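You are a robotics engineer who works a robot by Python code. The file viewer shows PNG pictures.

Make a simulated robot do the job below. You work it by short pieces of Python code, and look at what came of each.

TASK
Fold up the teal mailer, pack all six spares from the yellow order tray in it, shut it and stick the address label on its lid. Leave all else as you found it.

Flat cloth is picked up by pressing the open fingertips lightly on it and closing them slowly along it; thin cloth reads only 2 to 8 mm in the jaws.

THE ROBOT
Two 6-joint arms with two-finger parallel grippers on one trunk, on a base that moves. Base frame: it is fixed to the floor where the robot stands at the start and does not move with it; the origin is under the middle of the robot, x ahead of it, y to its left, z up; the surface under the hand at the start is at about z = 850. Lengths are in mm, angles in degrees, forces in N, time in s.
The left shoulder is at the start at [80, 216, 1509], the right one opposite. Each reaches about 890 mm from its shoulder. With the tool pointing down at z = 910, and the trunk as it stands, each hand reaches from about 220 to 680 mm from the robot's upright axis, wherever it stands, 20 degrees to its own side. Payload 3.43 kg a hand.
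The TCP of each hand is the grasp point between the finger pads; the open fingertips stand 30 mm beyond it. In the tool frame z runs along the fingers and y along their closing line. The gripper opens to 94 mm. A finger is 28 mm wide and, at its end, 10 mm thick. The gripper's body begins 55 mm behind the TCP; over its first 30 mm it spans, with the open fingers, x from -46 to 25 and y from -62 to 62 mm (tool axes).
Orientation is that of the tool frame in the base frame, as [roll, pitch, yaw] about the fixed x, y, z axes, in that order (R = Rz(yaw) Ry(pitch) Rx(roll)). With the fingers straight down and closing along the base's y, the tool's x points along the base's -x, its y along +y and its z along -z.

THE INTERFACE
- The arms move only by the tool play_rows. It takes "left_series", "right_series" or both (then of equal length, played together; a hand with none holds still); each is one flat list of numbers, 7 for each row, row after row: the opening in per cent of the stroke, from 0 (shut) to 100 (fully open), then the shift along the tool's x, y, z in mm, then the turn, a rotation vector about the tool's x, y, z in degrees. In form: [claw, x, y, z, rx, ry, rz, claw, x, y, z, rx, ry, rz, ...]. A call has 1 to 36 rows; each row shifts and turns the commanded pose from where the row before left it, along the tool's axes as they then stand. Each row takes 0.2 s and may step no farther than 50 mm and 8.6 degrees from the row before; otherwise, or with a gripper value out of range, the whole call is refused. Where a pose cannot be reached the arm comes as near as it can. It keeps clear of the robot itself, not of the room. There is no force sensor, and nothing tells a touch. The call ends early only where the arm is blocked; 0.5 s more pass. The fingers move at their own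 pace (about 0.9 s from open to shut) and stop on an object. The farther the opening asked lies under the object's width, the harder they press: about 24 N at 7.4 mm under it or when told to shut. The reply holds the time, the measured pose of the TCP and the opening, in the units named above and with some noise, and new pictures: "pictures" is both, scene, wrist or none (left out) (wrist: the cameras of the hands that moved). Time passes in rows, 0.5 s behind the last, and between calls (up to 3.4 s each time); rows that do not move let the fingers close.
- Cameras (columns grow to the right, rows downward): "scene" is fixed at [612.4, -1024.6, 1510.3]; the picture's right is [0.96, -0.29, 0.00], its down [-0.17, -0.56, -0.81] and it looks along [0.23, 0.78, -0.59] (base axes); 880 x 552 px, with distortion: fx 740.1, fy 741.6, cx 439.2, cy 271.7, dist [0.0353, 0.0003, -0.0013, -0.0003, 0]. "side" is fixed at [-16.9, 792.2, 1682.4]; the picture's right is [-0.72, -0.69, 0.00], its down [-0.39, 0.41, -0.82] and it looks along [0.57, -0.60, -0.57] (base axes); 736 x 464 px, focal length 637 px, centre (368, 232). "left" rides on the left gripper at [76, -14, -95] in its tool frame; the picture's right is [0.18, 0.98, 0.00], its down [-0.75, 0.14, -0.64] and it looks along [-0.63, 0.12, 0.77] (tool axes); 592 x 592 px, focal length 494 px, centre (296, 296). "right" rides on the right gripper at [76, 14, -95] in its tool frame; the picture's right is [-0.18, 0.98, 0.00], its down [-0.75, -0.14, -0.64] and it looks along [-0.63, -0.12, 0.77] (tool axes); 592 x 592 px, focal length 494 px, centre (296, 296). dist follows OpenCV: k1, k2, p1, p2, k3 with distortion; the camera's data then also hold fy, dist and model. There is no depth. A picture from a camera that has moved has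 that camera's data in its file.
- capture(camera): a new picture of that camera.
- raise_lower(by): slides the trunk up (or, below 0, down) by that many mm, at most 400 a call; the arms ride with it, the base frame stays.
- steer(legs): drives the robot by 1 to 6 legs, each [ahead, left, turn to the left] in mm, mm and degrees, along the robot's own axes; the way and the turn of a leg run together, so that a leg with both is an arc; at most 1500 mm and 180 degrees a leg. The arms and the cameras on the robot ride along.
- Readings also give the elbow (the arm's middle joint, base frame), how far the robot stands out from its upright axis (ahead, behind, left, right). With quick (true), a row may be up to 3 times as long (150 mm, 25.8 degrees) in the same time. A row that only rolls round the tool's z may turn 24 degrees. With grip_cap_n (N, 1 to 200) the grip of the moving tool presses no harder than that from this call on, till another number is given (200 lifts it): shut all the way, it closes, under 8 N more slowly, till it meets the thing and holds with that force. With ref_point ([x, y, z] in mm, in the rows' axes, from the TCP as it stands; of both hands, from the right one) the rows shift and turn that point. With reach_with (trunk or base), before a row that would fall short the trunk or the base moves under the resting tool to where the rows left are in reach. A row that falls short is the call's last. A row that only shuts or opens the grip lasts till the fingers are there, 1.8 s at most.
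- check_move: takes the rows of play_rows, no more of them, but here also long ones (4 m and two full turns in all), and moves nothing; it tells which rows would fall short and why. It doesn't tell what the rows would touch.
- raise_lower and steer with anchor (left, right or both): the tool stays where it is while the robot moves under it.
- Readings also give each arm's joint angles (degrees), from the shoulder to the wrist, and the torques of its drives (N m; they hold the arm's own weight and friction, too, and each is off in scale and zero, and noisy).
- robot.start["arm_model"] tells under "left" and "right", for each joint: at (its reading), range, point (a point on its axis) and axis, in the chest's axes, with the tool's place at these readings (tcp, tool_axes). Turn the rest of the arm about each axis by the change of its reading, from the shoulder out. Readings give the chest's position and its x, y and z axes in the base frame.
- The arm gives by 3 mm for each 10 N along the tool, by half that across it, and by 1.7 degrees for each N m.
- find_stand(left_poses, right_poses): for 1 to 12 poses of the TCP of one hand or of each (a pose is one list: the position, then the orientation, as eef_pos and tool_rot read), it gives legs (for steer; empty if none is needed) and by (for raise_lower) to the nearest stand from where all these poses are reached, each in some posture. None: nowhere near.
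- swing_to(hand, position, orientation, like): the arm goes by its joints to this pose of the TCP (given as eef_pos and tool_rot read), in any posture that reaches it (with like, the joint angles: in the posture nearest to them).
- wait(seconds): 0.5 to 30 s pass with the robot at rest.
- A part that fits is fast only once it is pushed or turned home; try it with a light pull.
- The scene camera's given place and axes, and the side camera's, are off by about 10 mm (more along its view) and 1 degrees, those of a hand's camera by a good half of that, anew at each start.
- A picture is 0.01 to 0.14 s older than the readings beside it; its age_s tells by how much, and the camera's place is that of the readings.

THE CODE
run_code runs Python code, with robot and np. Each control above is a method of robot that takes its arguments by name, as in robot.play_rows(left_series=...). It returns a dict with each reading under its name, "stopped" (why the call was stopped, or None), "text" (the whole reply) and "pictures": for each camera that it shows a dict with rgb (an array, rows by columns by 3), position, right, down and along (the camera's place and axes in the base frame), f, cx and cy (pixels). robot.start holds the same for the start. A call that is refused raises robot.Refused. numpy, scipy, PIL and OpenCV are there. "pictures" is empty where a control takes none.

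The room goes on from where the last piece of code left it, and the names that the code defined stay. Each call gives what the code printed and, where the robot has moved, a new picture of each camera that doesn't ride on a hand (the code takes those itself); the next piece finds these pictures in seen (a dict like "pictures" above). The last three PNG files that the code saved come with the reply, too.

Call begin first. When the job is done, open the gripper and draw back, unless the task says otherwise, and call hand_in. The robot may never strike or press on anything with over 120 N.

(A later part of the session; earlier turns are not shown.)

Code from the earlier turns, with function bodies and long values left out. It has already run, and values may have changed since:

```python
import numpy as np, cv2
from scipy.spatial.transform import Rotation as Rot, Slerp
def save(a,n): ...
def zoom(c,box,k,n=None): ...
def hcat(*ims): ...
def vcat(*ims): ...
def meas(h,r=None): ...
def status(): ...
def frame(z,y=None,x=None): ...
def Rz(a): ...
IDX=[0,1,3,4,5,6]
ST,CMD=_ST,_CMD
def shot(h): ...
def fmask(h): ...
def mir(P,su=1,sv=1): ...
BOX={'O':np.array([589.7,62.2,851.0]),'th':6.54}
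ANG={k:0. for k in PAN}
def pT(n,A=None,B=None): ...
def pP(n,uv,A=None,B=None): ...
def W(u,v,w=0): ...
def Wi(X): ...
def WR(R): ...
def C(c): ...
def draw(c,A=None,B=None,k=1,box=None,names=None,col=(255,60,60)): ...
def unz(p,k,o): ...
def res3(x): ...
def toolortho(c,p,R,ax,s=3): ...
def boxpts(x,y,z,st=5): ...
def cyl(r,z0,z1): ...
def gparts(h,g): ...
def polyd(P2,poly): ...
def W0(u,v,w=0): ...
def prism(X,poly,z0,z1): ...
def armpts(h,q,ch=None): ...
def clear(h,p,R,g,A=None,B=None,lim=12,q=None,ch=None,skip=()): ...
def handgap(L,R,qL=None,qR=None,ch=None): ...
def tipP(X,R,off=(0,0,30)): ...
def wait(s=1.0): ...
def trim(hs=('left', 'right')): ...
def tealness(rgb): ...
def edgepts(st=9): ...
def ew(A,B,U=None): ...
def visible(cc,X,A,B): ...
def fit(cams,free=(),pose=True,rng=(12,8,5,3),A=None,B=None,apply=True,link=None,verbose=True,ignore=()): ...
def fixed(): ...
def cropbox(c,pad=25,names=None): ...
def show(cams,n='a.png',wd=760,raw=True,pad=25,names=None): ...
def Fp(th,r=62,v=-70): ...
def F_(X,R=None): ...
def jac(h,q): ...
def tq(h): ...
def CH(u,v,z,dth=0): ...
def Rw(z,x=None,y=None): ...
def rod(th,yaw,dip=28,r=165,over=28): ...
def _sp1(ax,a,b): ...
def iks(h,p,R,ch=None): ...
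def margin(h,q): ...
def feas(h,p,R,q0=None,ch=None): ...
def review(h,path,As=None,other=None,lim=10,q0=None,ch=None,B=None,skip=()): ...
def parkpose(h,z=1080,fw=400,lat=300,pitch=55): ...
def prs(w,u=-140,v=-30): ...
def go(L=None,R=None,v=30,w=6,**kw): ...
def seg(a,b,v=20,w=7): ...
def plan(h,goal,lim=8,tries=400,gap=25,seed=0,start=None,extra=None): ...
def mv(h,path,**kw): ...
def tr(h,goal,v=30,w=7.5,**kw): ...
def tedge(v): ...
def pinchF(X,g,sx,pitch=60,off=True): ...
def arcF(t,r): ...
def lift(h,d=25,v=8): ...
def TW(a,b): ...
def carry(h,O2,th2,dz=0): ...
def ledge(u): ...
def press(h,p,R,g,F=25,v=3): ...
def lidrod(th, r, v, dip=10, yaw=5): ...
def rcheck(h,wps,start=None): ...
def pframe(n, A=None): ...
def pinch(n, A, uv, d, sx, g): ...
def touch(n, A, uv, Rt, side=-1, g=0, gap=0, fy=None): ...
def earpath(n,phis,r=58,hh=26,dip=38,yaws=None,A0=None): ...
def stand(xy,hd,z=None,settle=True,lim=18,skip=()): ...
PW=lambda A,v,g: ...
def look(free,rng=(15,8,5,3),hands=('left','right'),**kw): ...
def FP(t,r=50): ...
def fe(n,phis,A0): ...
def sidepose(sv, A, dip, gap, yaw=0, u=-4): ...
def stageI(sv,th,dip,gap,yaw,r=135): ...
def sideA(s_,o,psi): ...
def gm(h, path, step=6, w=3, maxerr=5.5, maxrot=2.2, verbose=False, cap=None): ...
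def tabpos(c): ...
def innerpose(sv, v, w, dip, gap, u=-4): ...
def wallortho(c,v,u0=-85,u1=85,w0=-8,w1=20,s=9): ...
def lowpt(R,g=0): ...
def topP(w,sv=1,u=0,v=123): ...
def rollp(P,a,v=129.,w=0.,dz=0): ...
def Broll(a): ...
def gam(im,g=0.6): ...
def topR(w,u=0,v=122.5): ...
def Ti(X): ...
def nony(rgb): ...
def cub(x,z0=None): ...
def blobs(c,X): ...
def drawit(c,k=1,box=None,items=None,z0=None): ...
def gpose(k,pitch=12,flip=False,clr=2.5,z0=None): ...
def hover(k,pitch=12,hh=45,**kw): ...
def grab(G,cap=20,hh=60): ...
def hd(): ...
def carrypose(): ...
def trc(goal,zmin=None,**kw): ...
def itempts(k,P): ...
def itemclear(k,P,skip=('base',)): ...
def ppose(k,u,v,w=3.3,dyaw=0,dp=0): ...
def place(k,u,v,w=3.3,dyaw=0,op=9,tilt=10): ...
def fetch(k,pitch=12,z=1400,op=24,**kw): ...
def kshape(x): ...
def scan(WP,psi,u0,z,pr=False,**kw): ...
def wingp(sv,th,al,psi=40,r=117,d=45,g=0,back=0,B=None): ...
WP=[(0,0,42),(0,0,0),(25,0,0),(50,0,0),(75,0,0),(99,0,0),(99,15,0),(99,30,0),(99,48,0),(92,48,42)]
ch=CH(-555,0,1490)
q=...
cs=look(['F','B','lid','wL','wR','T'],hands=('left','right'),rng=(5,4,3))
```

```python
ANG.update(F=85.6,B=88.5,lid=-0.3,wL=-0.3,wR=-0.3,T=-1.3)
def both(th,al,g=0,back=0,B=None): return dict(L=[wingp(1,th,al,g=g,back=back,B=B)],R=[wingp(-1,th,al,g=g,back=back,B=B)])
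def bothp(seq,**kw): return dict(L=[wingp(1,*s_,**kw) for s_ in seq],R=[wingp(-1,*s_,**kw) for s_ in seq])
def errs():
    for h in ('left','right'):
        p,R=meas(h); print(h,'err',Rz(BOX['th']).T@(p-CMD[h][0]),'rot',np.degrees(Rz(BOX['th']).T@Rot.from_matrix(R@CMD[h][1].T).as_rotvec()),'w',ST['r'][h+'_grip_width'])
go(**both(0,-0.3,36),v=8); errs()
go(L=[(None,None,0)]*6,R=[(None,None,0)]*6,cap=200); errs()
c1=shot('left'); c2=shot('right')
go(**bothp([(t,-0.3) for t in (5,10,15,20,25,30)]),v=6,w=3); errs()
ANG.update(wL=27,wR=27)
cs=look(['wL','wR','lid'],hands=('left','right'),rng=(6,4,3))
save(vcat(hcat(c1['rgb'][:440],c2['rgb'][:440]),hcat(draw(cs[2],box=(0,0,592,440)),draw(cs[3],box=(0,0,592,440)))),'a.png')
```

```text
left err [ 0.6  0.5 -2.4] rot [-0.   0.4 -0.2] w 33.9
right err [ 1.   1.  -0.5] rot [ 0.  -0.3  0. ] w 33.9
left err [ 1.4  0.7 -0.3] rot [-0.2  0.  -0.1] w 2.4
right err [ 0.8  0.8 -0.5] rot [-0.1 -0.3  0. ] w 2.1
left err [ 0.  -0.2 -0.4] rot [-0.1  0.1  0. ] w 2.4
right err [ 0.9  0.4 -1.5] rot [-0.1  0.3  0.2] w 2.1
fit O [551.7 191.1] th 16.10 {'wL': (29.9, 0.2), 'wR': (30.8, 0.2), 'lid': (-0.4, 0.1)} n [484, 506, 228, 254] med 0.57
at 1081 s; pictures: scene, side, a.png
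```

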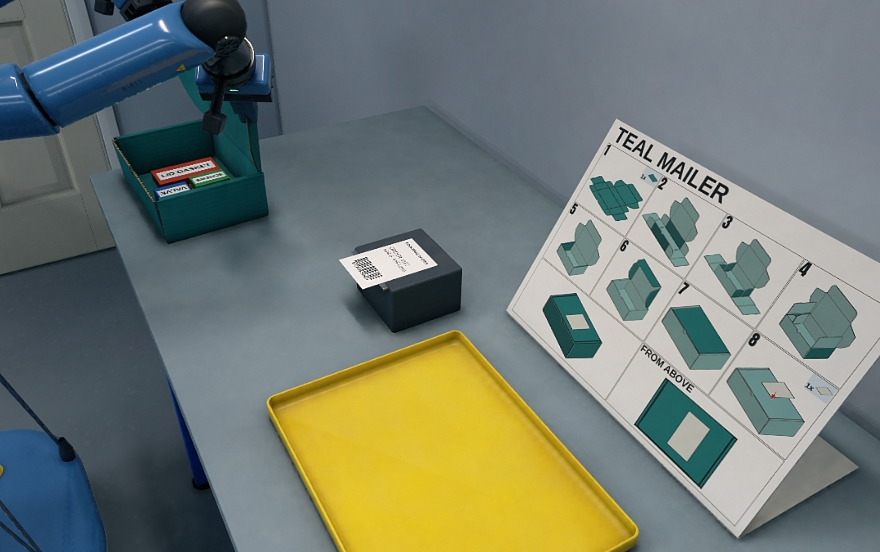

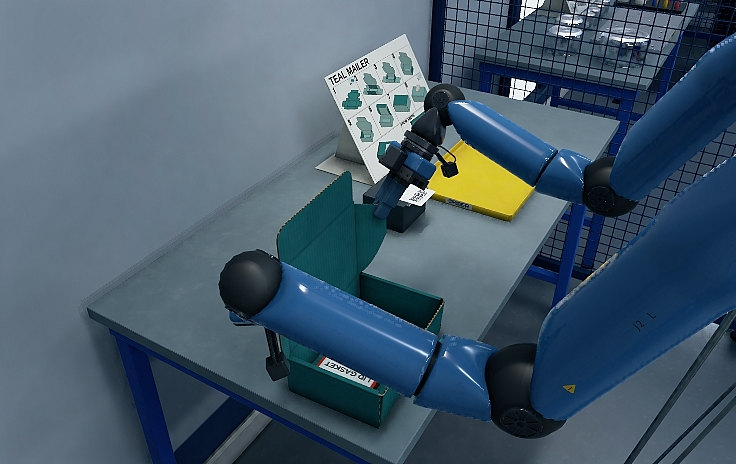

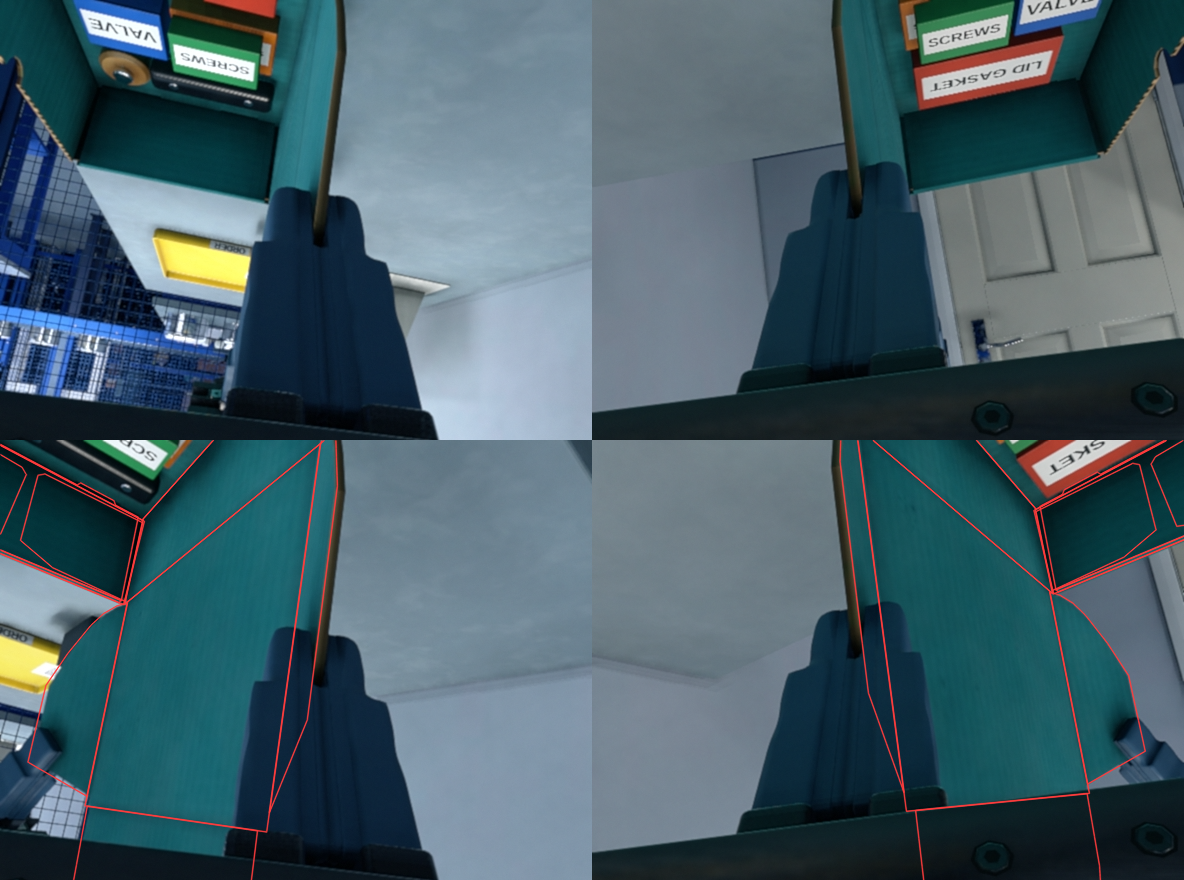

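```python
BG={'O':np.array([552.4,192.9,851.]),'th':15.76}
BOX.update(O=BG['O'].copy(),th=BG['th']); print(wingp(1,30,-0.3)[0]-CMD['left'][0],wingp(-1,30,-0.3)[0]-CMD['right'][0])
go(**bothp([(t,-0.3) for t in (35,40,45,50,55,60)]),v=6,w=3); errs()
go(**bothp([(t,-0.3) for t in (65,70,75,80,85,90,94)]),v=6,w=3); errs()
ANG.update(wL=93,wR=93)
def peek(free,rng=(6,4,3),hands=('left','right')):
    cs=list(fixed())+[shot(h) for h in hands]; A,B=fit(cs,free,rng=rng,apply=False); return cs,A,B
cs,A,B=peek(['wL','wR','lid'])
save(vcat(hcat(draw(cs[2],A,B,1.5,(0,0,592,400)),draw(cs[3],A,B,1.5,(0,0,592,400))),hcat(zoom(cs[0],(90,0,310,250),3),zoom(cs[1],(230,160,480,440),2.7))),'a.png')
```

```text
[-0.  -0.  -0.5] [-0.  -0.  -0.5]
left err [-0.1  0.4  0.1] rot [0.1 0.  0. ] w 2.4
right err [0.6 0.2 1.3] rot [0.  0.2 0.2] w 2.1
left err [-0.9  0.2 -1.4] rot [-0.  0.  0.] w 2.5
right err [1.3 0.5 0.8] rot [ 0.1 -0.1  0.3] w 2.2
fit O [551.6 191.9] th 16.25 {'wL': (96.0, 0.2), 'wR': (94.2, 0.3), 'lid': (-0.4, 0.1)} n [534, 498, 11, 27] med 0.50
at 1087 s; pictures: scene, side, a.png
```

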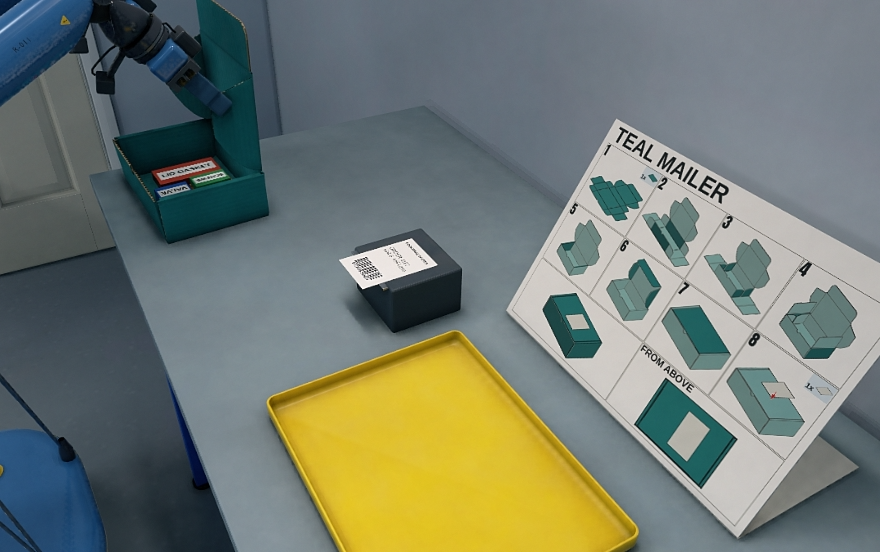

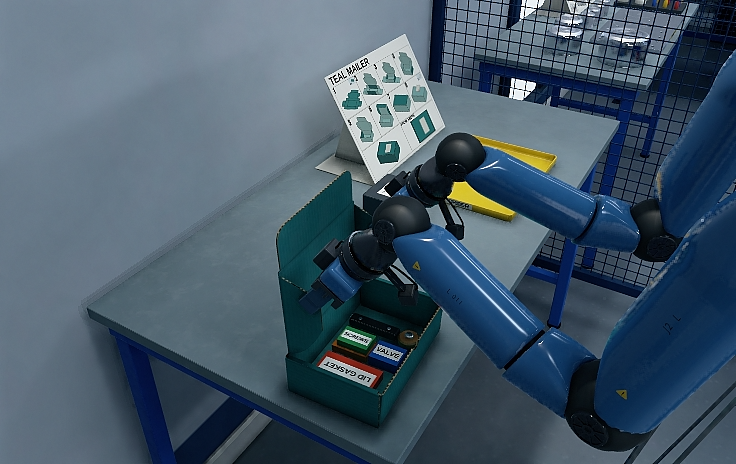

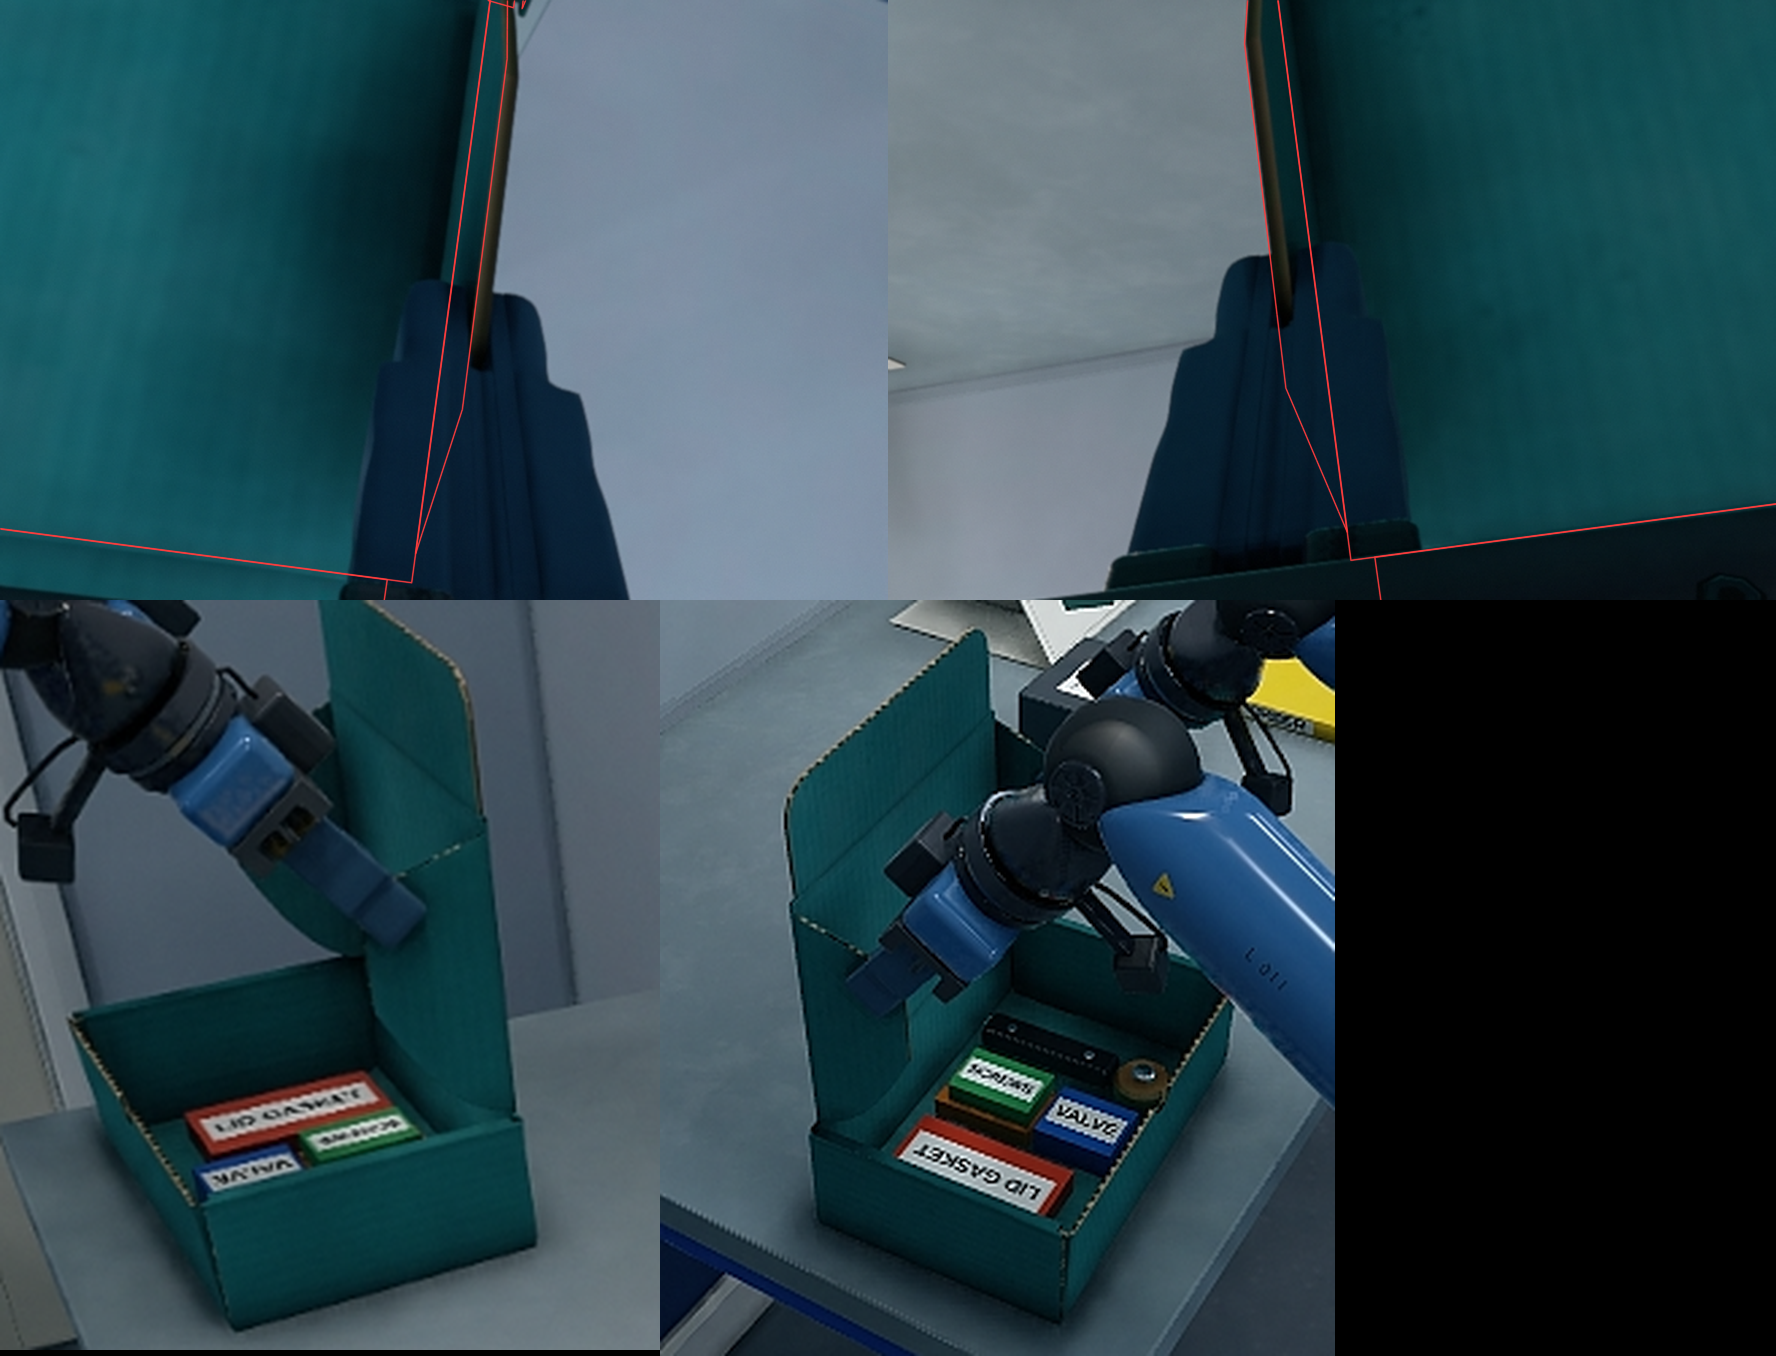

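```python
go(**bothp([(94,a) for a in (3,6,9,12,15)]),v=6,w=3); errs()
go(**bothp([(94,a) for a in (18,21,24,28)]),v=6,w=3); errs()
ANG.update(lid=27,wL=94,wR=94)
cs,A,B=peek(['wL','wR','lid','B'])
save(vcat(hcat(zoom(cs[2],(0,0,592,400),1.2),zoom(cs[3],(0,0,592,400),1.2)),hcat(draw(cs[0],A,B,3,(90,0,310,250)),draw(cs[1],A,B,2.7,(230,160,480,440)))),'a.png')
```

```text
left err [-0.1 -0.3 -0.7] rot [ 0.1 -0.  -0.1] w 2.5
right err [-2.   0.6  0.6] rot [-0.   0.1  0.5] w 2.2
left err [-0.2 -0.   1.1] rot [ 0.1 -0.1  0. ] w 2.5
right err [-0.6  1.4 -0.5] rot [-0.  -0.1  0.2] w 2.2
fit O [554.5 193.5] th 16.14 {'wL': (94.0, 0.2), 'wR': (93.3, 0.2), 'lid': (26.4, 0.3), 'B': (90.4, 0.3)} n [377, 419, 36, 41] med 0.53
at 1092 s; pictures: scene, side, a.png
```

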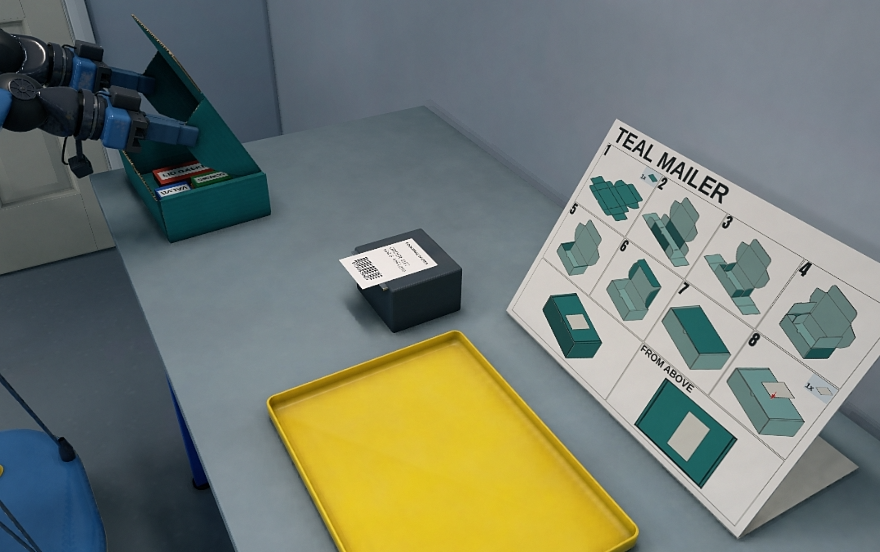

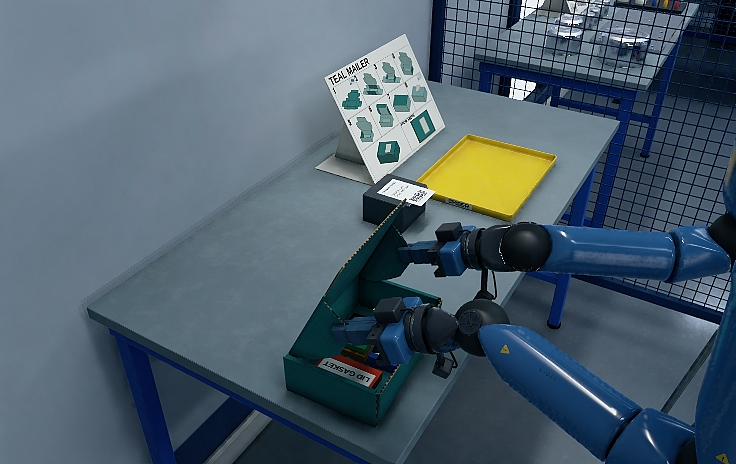

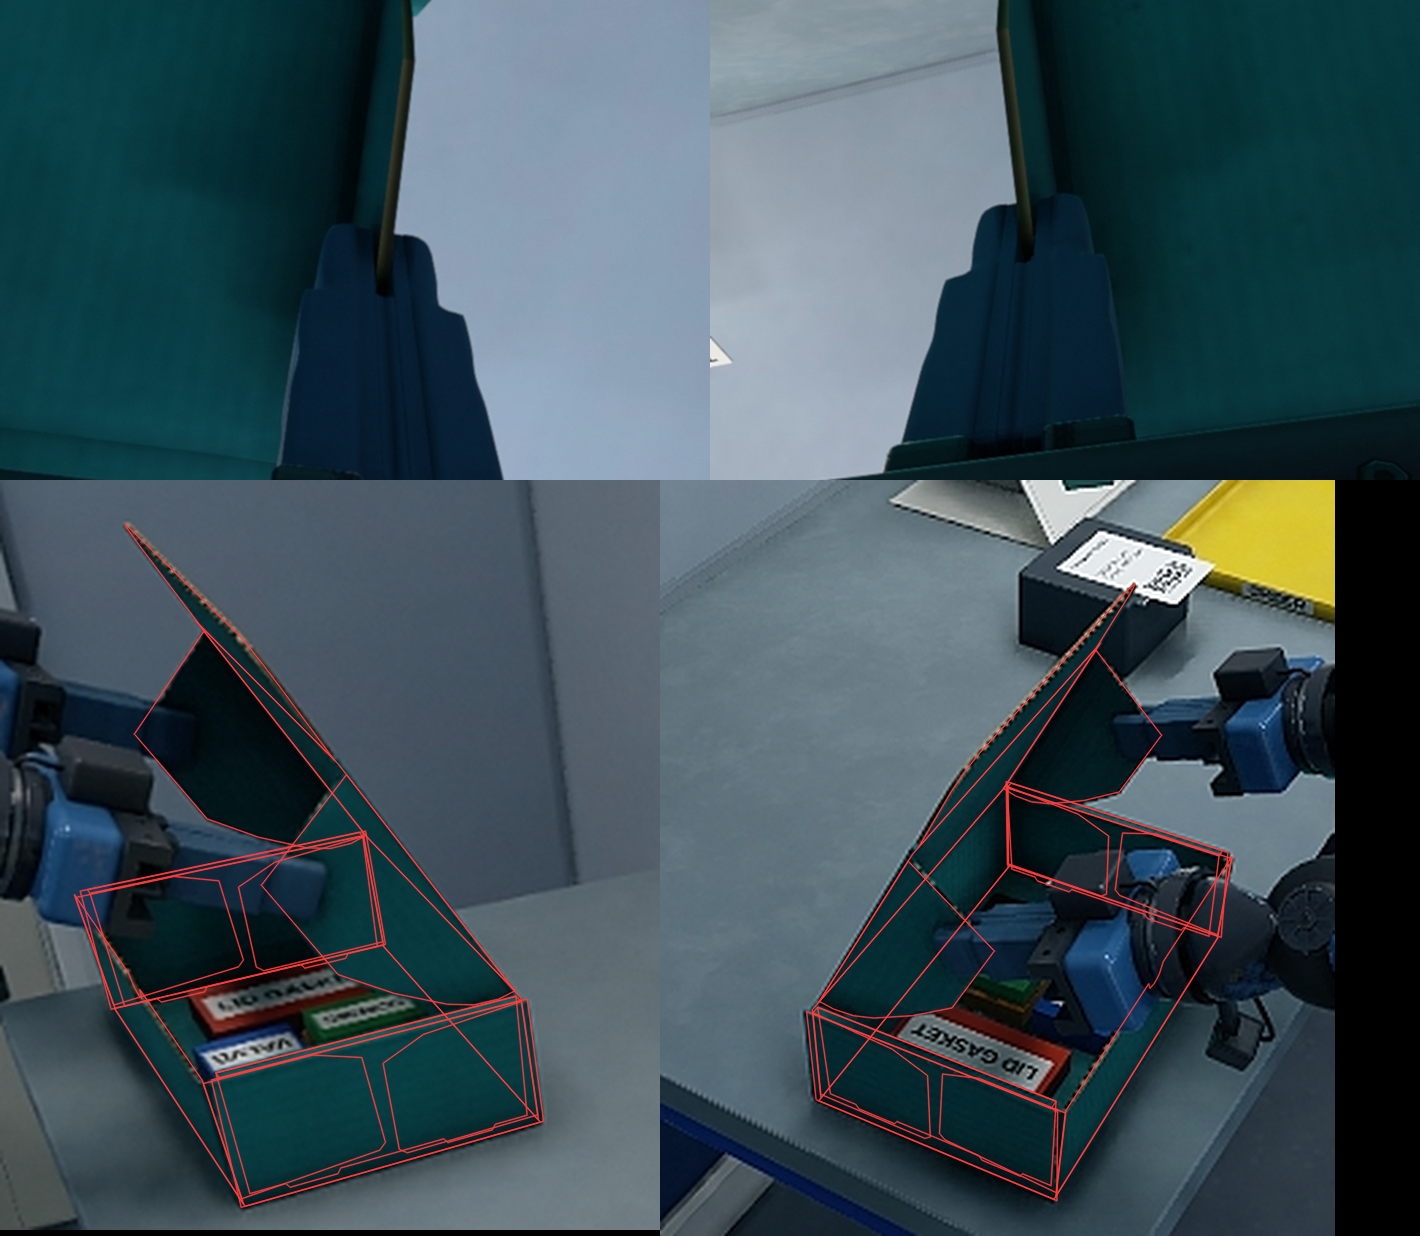

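```python
go(**bothp([(94,a) for a in (31,34,37,40)]),v=6,w=3); errs()
go(**bothp([(94,a) for a in (43,46,49,51)]),v=6,w=3); errs()
ANG.update(lid=49,B=90.3,wL=94,wR=94)
cs,A,B=peek(['wL','wR','lid','B'])
save(hcat(zoom(cs[0],(60,20,310,270),3.2),zoom(cs[1],(260,200,510,450),3.2)),'a.png'); ANG.update(B=88.5)
```

```text
left err [ 0.3  0.3 -0. ] rot [ 0.3 -0.2 -0.2] w 2.5
right err [-0.5  0.1 -0.3] rot [-0.2 -0.3  0.3] w 2.2
left err [-0.8 -0.1  0.5] rot [ 0.3 -0.1  0.1] w 2.5
right err [-1.1  0.8  0.3] rot [-0.2 -0.2  0.5] w 2.2
fit O [554.3 192.2] th 15.69 {'wL': (93.3, 0.3), 'wR': (93.8, 0.3), 'lid': (50.0, 0.2), 'B': (89.7, 0.1)} n [422, 420, 25, 27] med 0.52
at 1096 s; pictures: scene, side, a.png
```

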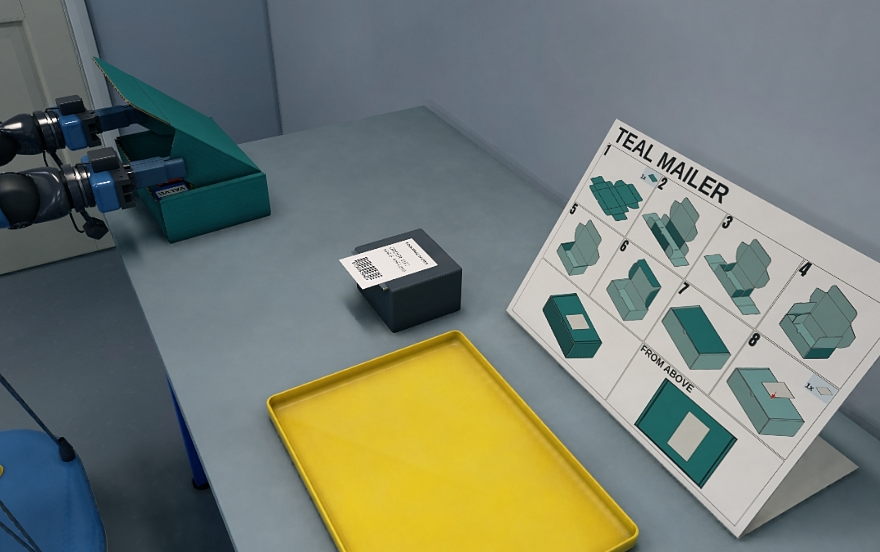

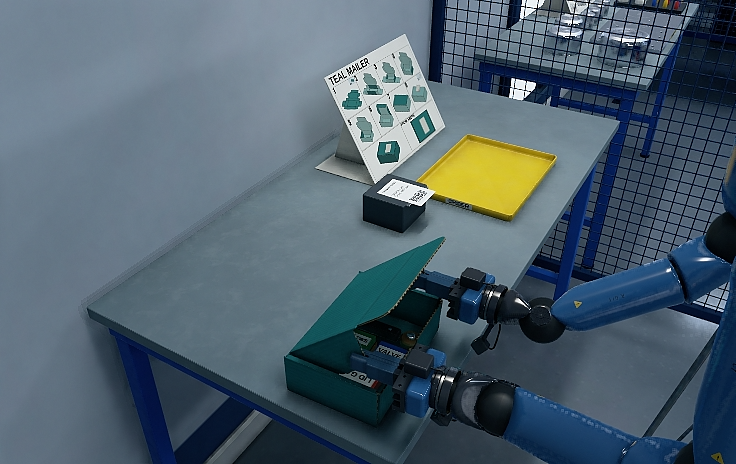

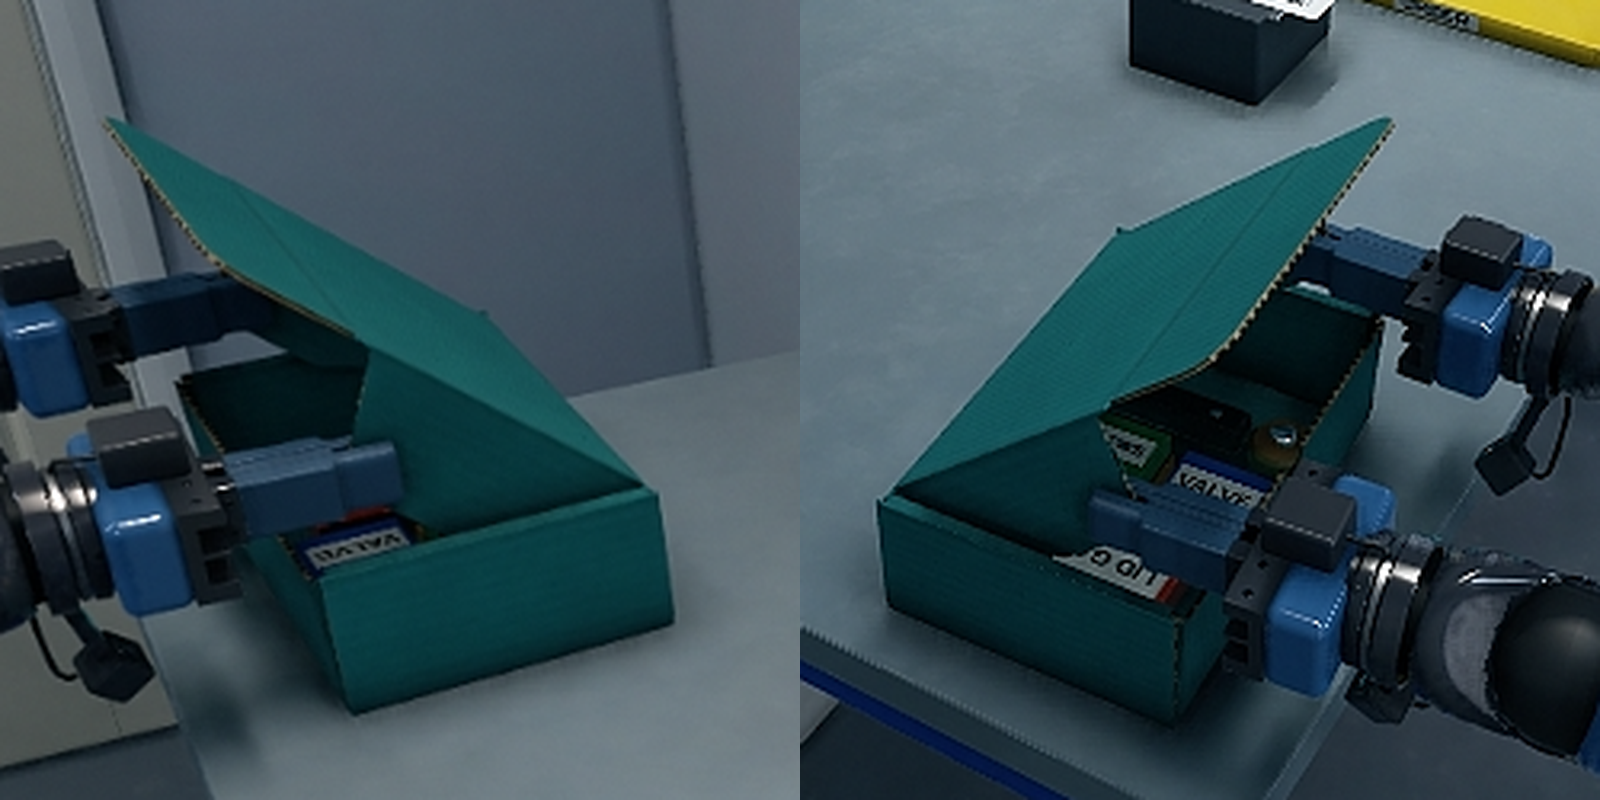

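```python
go(**bothp([(92,51),(90,51),(89,51)]),v=3,w=2); errs()
go(L=[(None,None,18)]*4,R=[(None,None,18)]*4)
go(**both(89,51,18,back=50),v=8); errs()
ANG.update(lid=47,B=89.7,wL=89.5,wR=89.5)
cs=look(['lid','B','T','F'],hands=('left','right'),rng=(14,8,5,3))
show(cs,wd=440)
```

```text
left err [-1.8 -0.6 -0.4] rot [ 0.2 -0.3 -0.1] w 2.4
right err [-1.9 -0.3 -0.8] rot [-0.1 -0.3  0.3] w 2.1
left err [-1.3  1.7 -1.7] rot [-0.1  0.1  0.3] w 17.5
right err [-0.5 -0.6 -0.5] rot [-0.1 -0.3 -0.2] w 17.2
fit O [554.4 192.3] th 15.52 {'lid': (49.1, 0.5), 'B': (88.1, 0.4), 'T': (-3.0, 0.9), 'F': (85.2, 0.4)} n [369, 365, 30, 20] med 0.64
at 1100 s; pictures: scene, side, a.png
```

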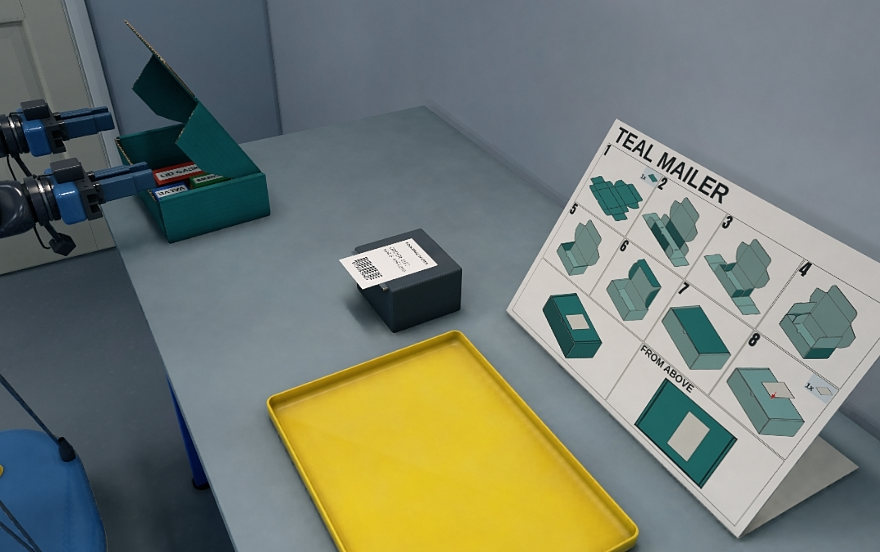

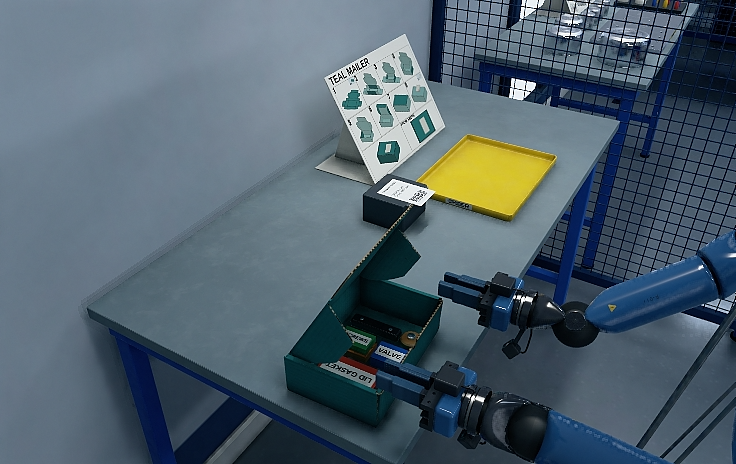

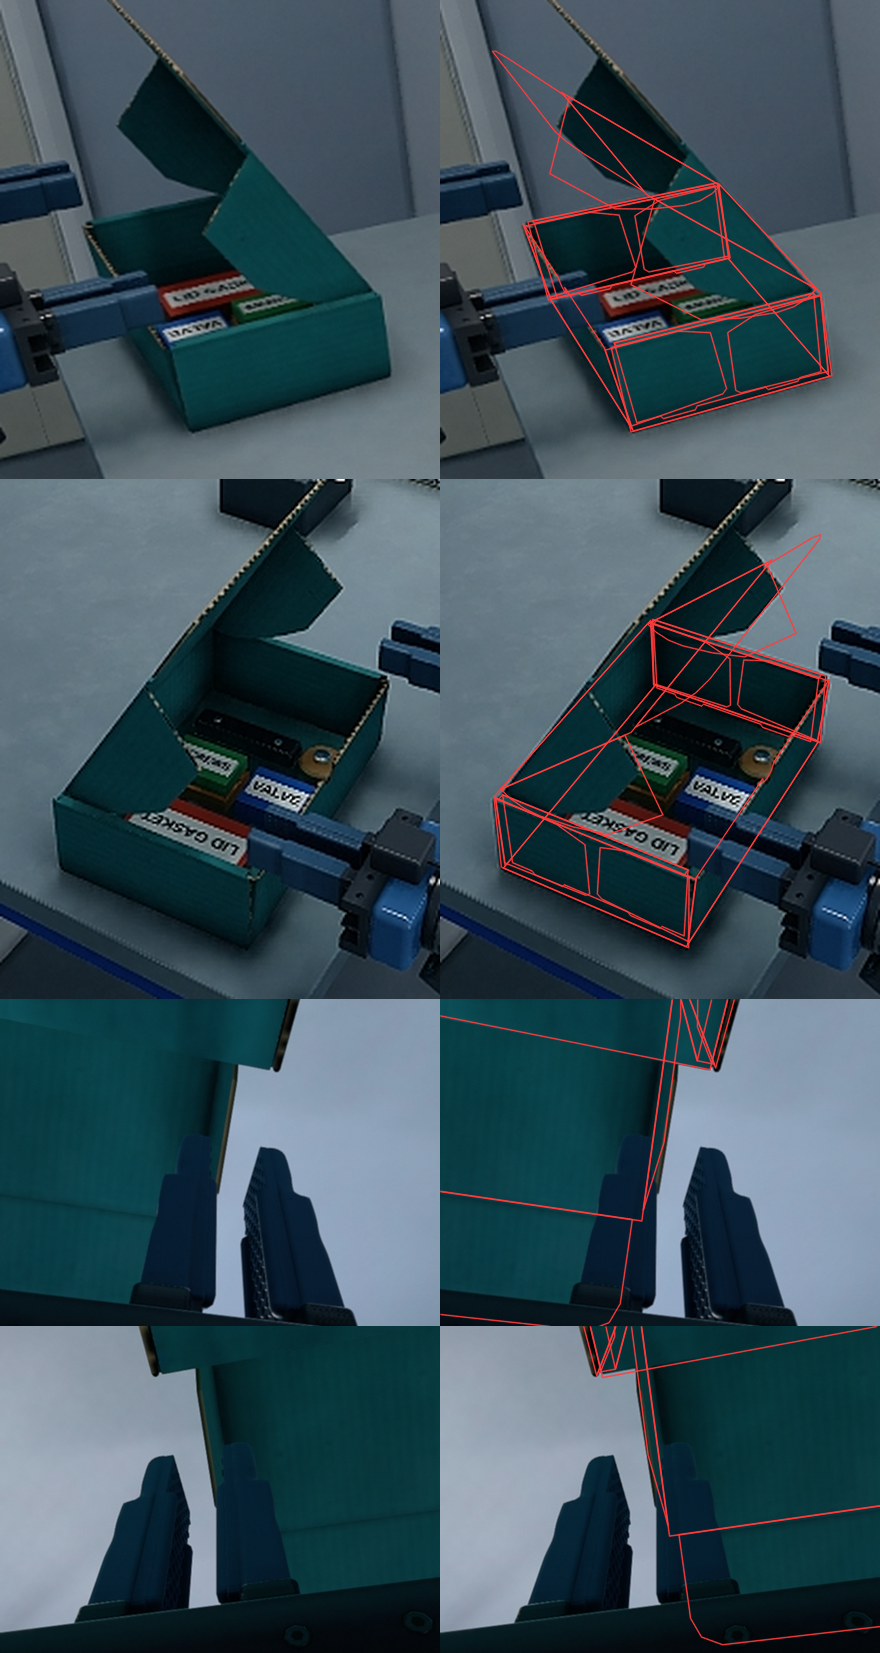

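```python
ANG.update(lid=33,B=89,T=-1,wL=88,wR=88)
cs=look(['lid','B','T','F','wL','wR'],hands=('left','right'),rng=(8,5,3))
wait(6)
cs=look(['lid','B','T','F','wL','wR'],hands=('left','right'),rng=(5,3))
show(cs[:2],wd=700)
```

```text
fit O [554.4 192.7] th 15.71 {'lid': (28.1, 0.4), 'B': (91.1, 0.3), 'T': (2.0, 0.4), 'F': (85.4, 0.4), 'wL': (87.8, 0.2), 'wR': (85.9, 0.2)} n [435, 508, 56, 48] med 0.59
fit O [554.4 192.7] th 15.64 {'lid': (28.0, 0.4), 'B': (91.2, 0.3), 'T': (1.3, 0.4), 'F': (85.3, 0.4), 'wL': (88.4, 0.2), 'wR': (85.8, 0.2)} n [402, 495, 51, 39] med 0.61
at 1106 s; pictures: scene, side, a.png
```

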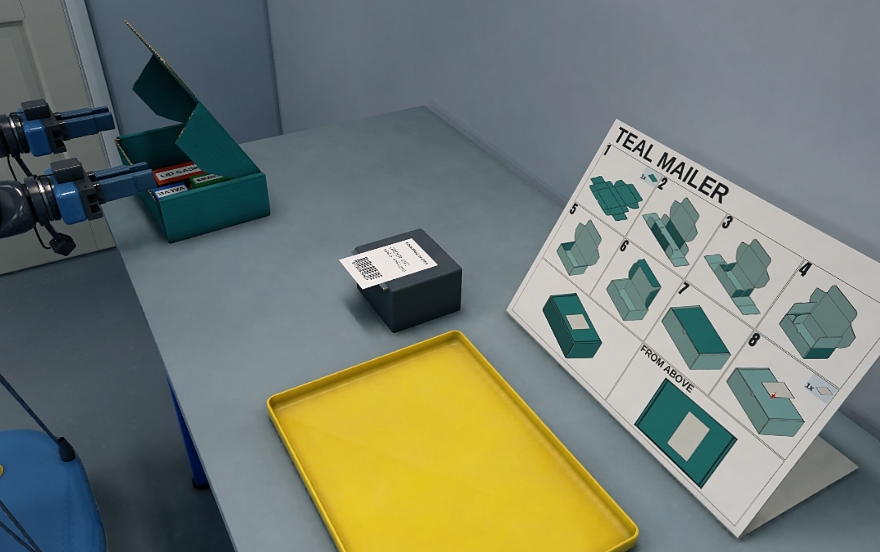

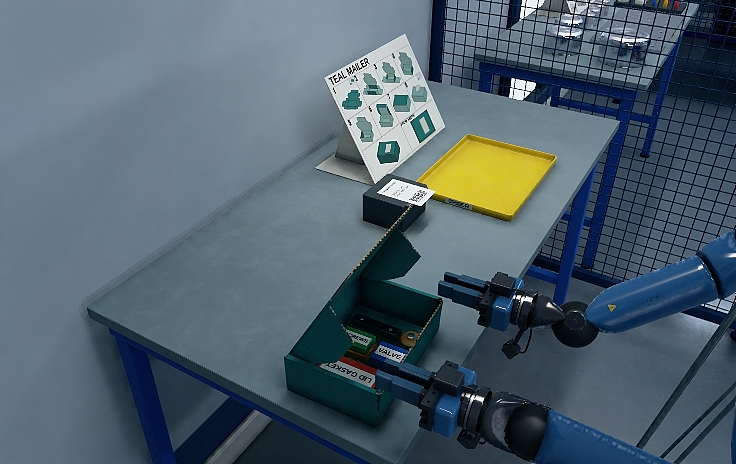

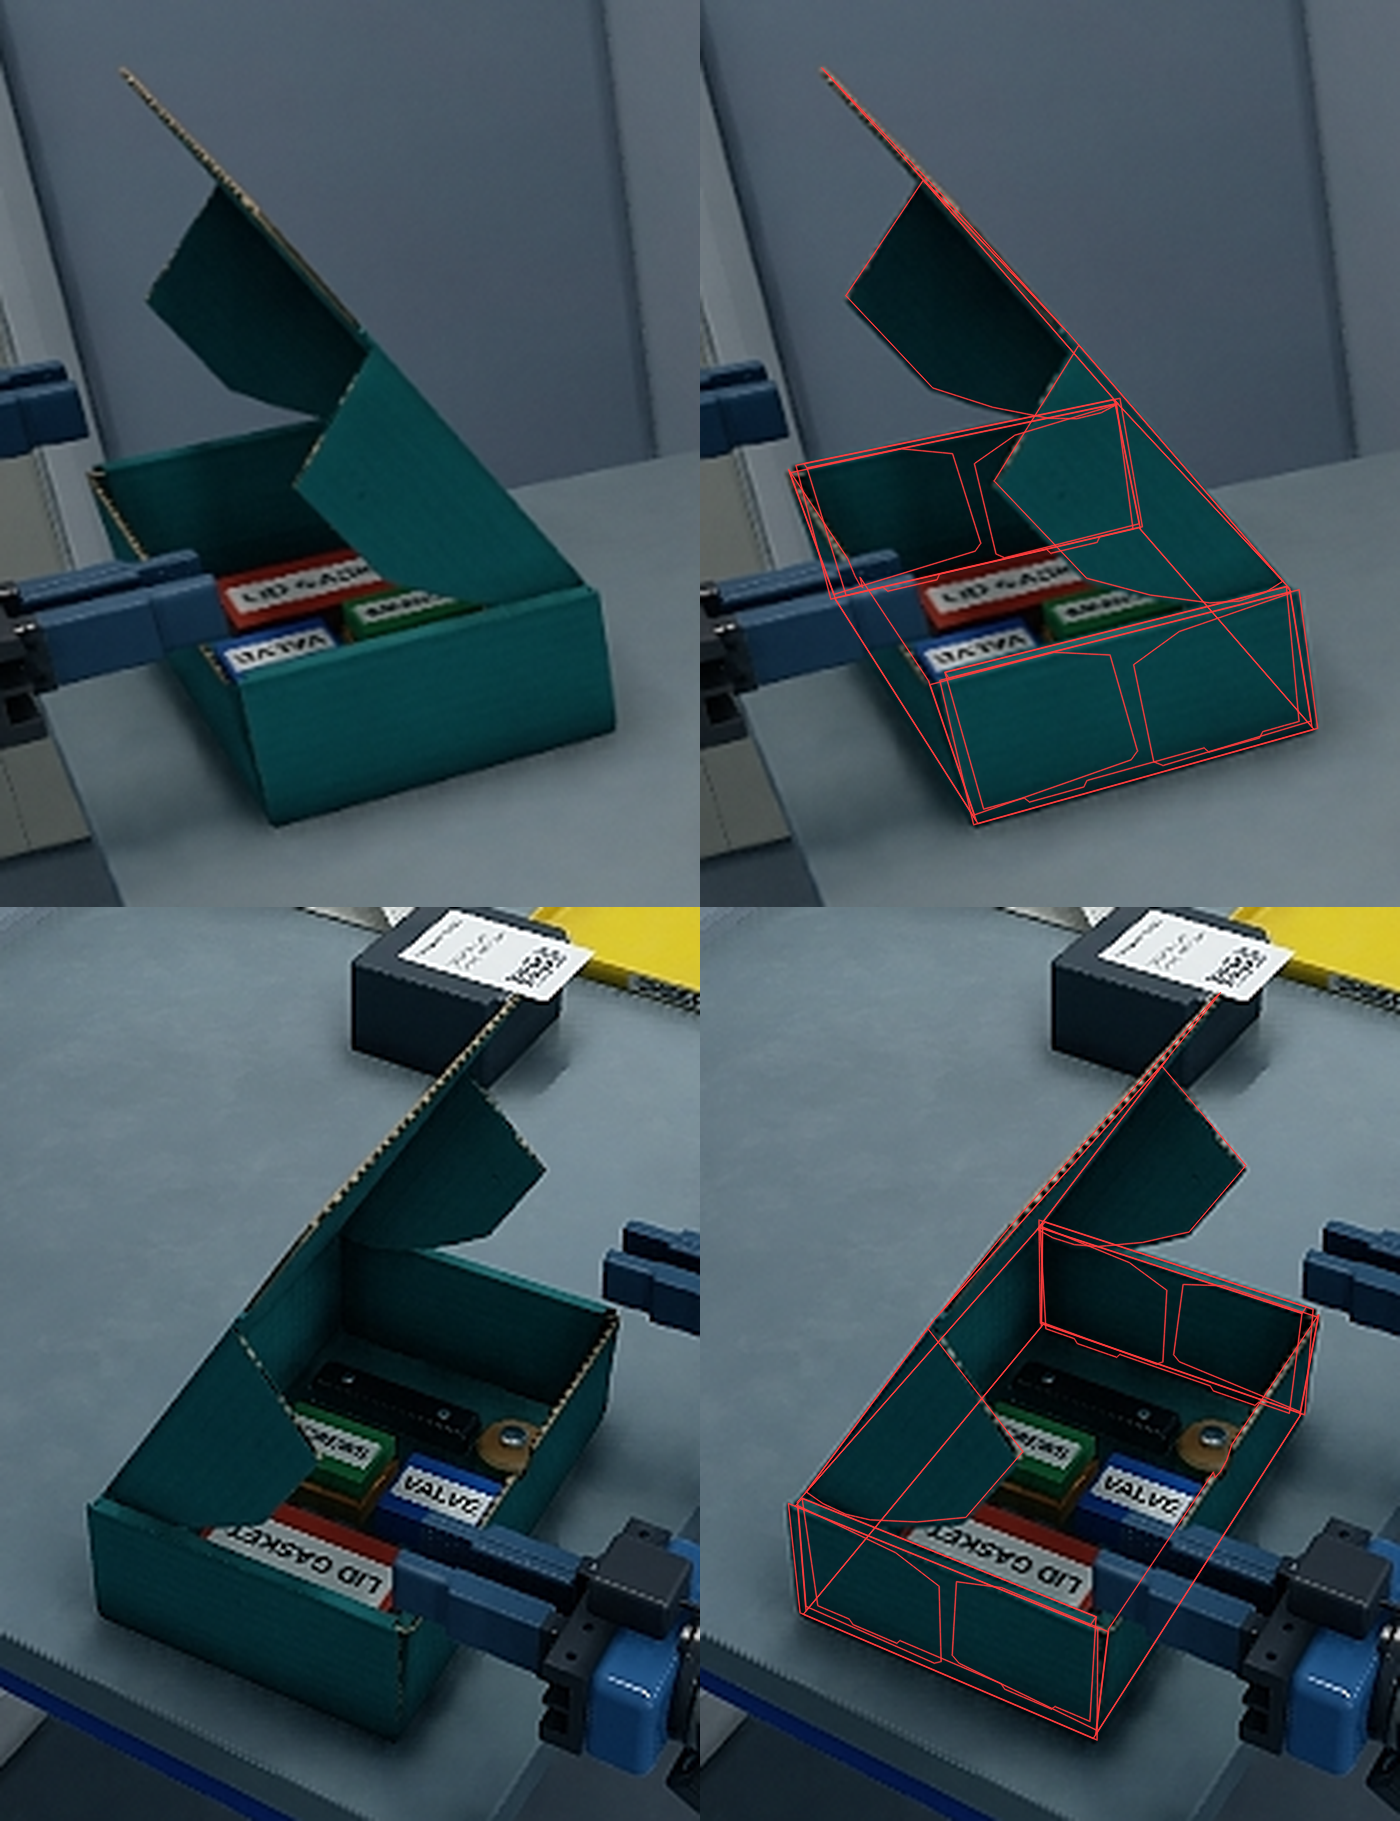

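```python
ANG.update(B=90.4,lid=29.0,T=0.5,wL=88,wR=87)
def backstop(gap=0.5,dip=45,tilt=5,vc=78,wc=41,g=76):
    d=np.radians(dip); y=np.array([0,-np.sin(d),np.cos(d)]); z=np.array([-np.tan(np.radians(tilt)),-np.cos(d),-np.sin(d)])
    R=frame(z,y=y); R=R if R[0,0]<0 else frame(z,y=-y); R=WR(R)
    return (tipP(W(84.5+gap,vc,wc),R,(14,0,30)),R,g)
def tuckp(al,ta,g=0,back=0,v=55,s=43,yaw=0,sx=1):
    dv=np.array([-np.cos(np.radians(yaw)),np.sin(np.radians(yaw))])
    p,R,_=pinch('T',{'lid':al,'T':ta},(324+s,v),dv,sx,g); return (p-R[:,2]*back,R,g)
TP=[(29,0,45),(29,0,0),(31,25,0),(31,50,0),(31,75,0),(30,98,0),(32,60,0),(32,60,45)]
def scanh(h,poses,ch,q0=None):
    best=None
    for qq in ([q0] if q0 is not None else iks(h,poses[0][0],poses[0][1],ch)[0][:2]):
        q=qq; m=99; Q=[]
        for a,b in zip(poses[:1]+poses[:-1],poses):
            for P in seg(a,b,30,10):
                qs,short=iks(h,P[0],P[1],ch); q2=min(qs,key=lambda x:np.abs((x-q+180)%360-180).sum())
                m=min(m,margin(h,q2)-short*10-(50 if abs(q2-q).max()>90 else 0)); q=q2
            Q.append(q)
        if best is None or m>best[0]: best=(round(float(m),1),Q)
    return best
print('x dir',[Rz(BOX['th']).T@tuckp(29,0,sx=s_)[1][:,0] for s_ in (1,-1)])
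out=[]
for u0 in (-500,-530,-560):
  for v0 in (60,130,200):
    for dth in (-12,0):
      for z in (1400,1450,1495):
        ch=CH(u0,v0,z,dth); mL=scanh('left',[backstop()],ch)[0]
        for sx in (1,-1):
            mR=scanh('right',[tuckp(a,t,back=b,sx=sx) for a,t,b in TP],ch)[0]; out.append((min(mL,mR),mL,mR,u0,v0,dth,z,sx))
for o in sorted(out)[::-1][:12]: print(o)
```

```text
x dir [array([ 0., -1.,  0.]), array([-0.,  1., -0.])]
(5.4, 23.2, 5.4, -500, 130, -12, 1495, 1)
(3.5, 6.3, 3.5, -560, 60, -12, 1450, 1)
(0.8, 30.1, 0.8, -530, 60, -12, 1450, 1)
(-0.5, 30.1, -0.5, -530, 60, -12, 1450, -1)
(-0.5, 26.9, -0.5, -530, 130, -12, 1450, 1)
(-1.6, 10.3, -1.6, -500, 200, -12, 1495, 1)
(-1.6, 6.3, -1.6, -560, 60, -12, 1450, -1)
(-1.7, 26.8, -1.7, -500, 60, -12, 1450, 1)
(-1.7, 26.8, -1.7, -500, 60, -12, 1450, -1)
(-2.3, 16.8, -2.3, -530, 200, -12, 1450, 1)
(-2.8, 33.1, -2.8, -500, 130, -12, 1450, 1)
(-3.3, 33.6, -3.3, -500, 200, -12, 1450, 1)
at 1106 s; pictures: none, as the robot has not moved
```

```python
ch=CH(-500,130,1495,-12)
print(np.round(np.array(scanh('right',[tuckp(a,t,back=b) for a,t,b in TP],ch)[1])[:,IDX]))
out=[]
for u0 in (-500,-540):
  for v0 in (30,100,170):
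    for dth in (-15,-5):
      for z in (1460,1495):
        ch=CH(u0,v0,z,dth); mL=scanh('left',[backstop()],ch)[0]
        if mL<3: continue
        for yaw in (0,15,28):
            mR=scanh('right',[tuckp(a,t,back=b,yaw=yaw) for a,t,b in TP],ch)[0]; out.append((min(mL,mR),mL,mR,u0,v0,dth,z,yaw))
for o in sorted(out)[::-1][:12]: print(o)
```

```text
[[ -38.   10.  126.  -13. -110.  -71.]
 [ -37.    9.  119.  -12. -101.  -71.]
 [ -45.  -10.  123.  -30.  -65.  -56.]
 [ -51.  -18.  109.  -75.  -40.  -13.]
 [ -50.  -12.   82. -132.  -52.   43.]
 [ -43.    8.   39. -156.  -86.   68.]
 [ -52.  -17.   99. -103.  -41.   16.]
 [ -60.  -22.  102. -102.  -49.   16.]]
(20.7, 30.7, 20.7, -500, 30, -15, 1495, 28)
(16.6, 25.9, 16.6, -540, 30, -15, 1460, 28)
(11.8, 25.0, 11.8, -500, 170, -15, 1495, 28)
(10.0, 25.0, 10.0, -500, 170, -15, 1495, 15)
(9.4, 18.1, 9.4, -540, 170, -15, 1460, 28)
(7.2, 37.2, 7.2, -500, 170, -15, 1460, 28)
(6.2, 30.7, 6.2, -500, 100, -15, 1495, 0)
(5.8, 18.1, 5.8, -540, 170, -15, 1460, 15)
(5.0, 18.6, 5.0, -500, 170, -5, 1460, 28)
(3.5, 25.2, 3.5, -540, 100, -15, 1460, 28)
(3.5, 25.2, 3.5, -540, 100, -15, 1460, 0)
(3.3, 37.2, 3.3, -500, 170, -15, 1460, 15)
at 1106 s; pictures: none, as the robot has not moved
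```

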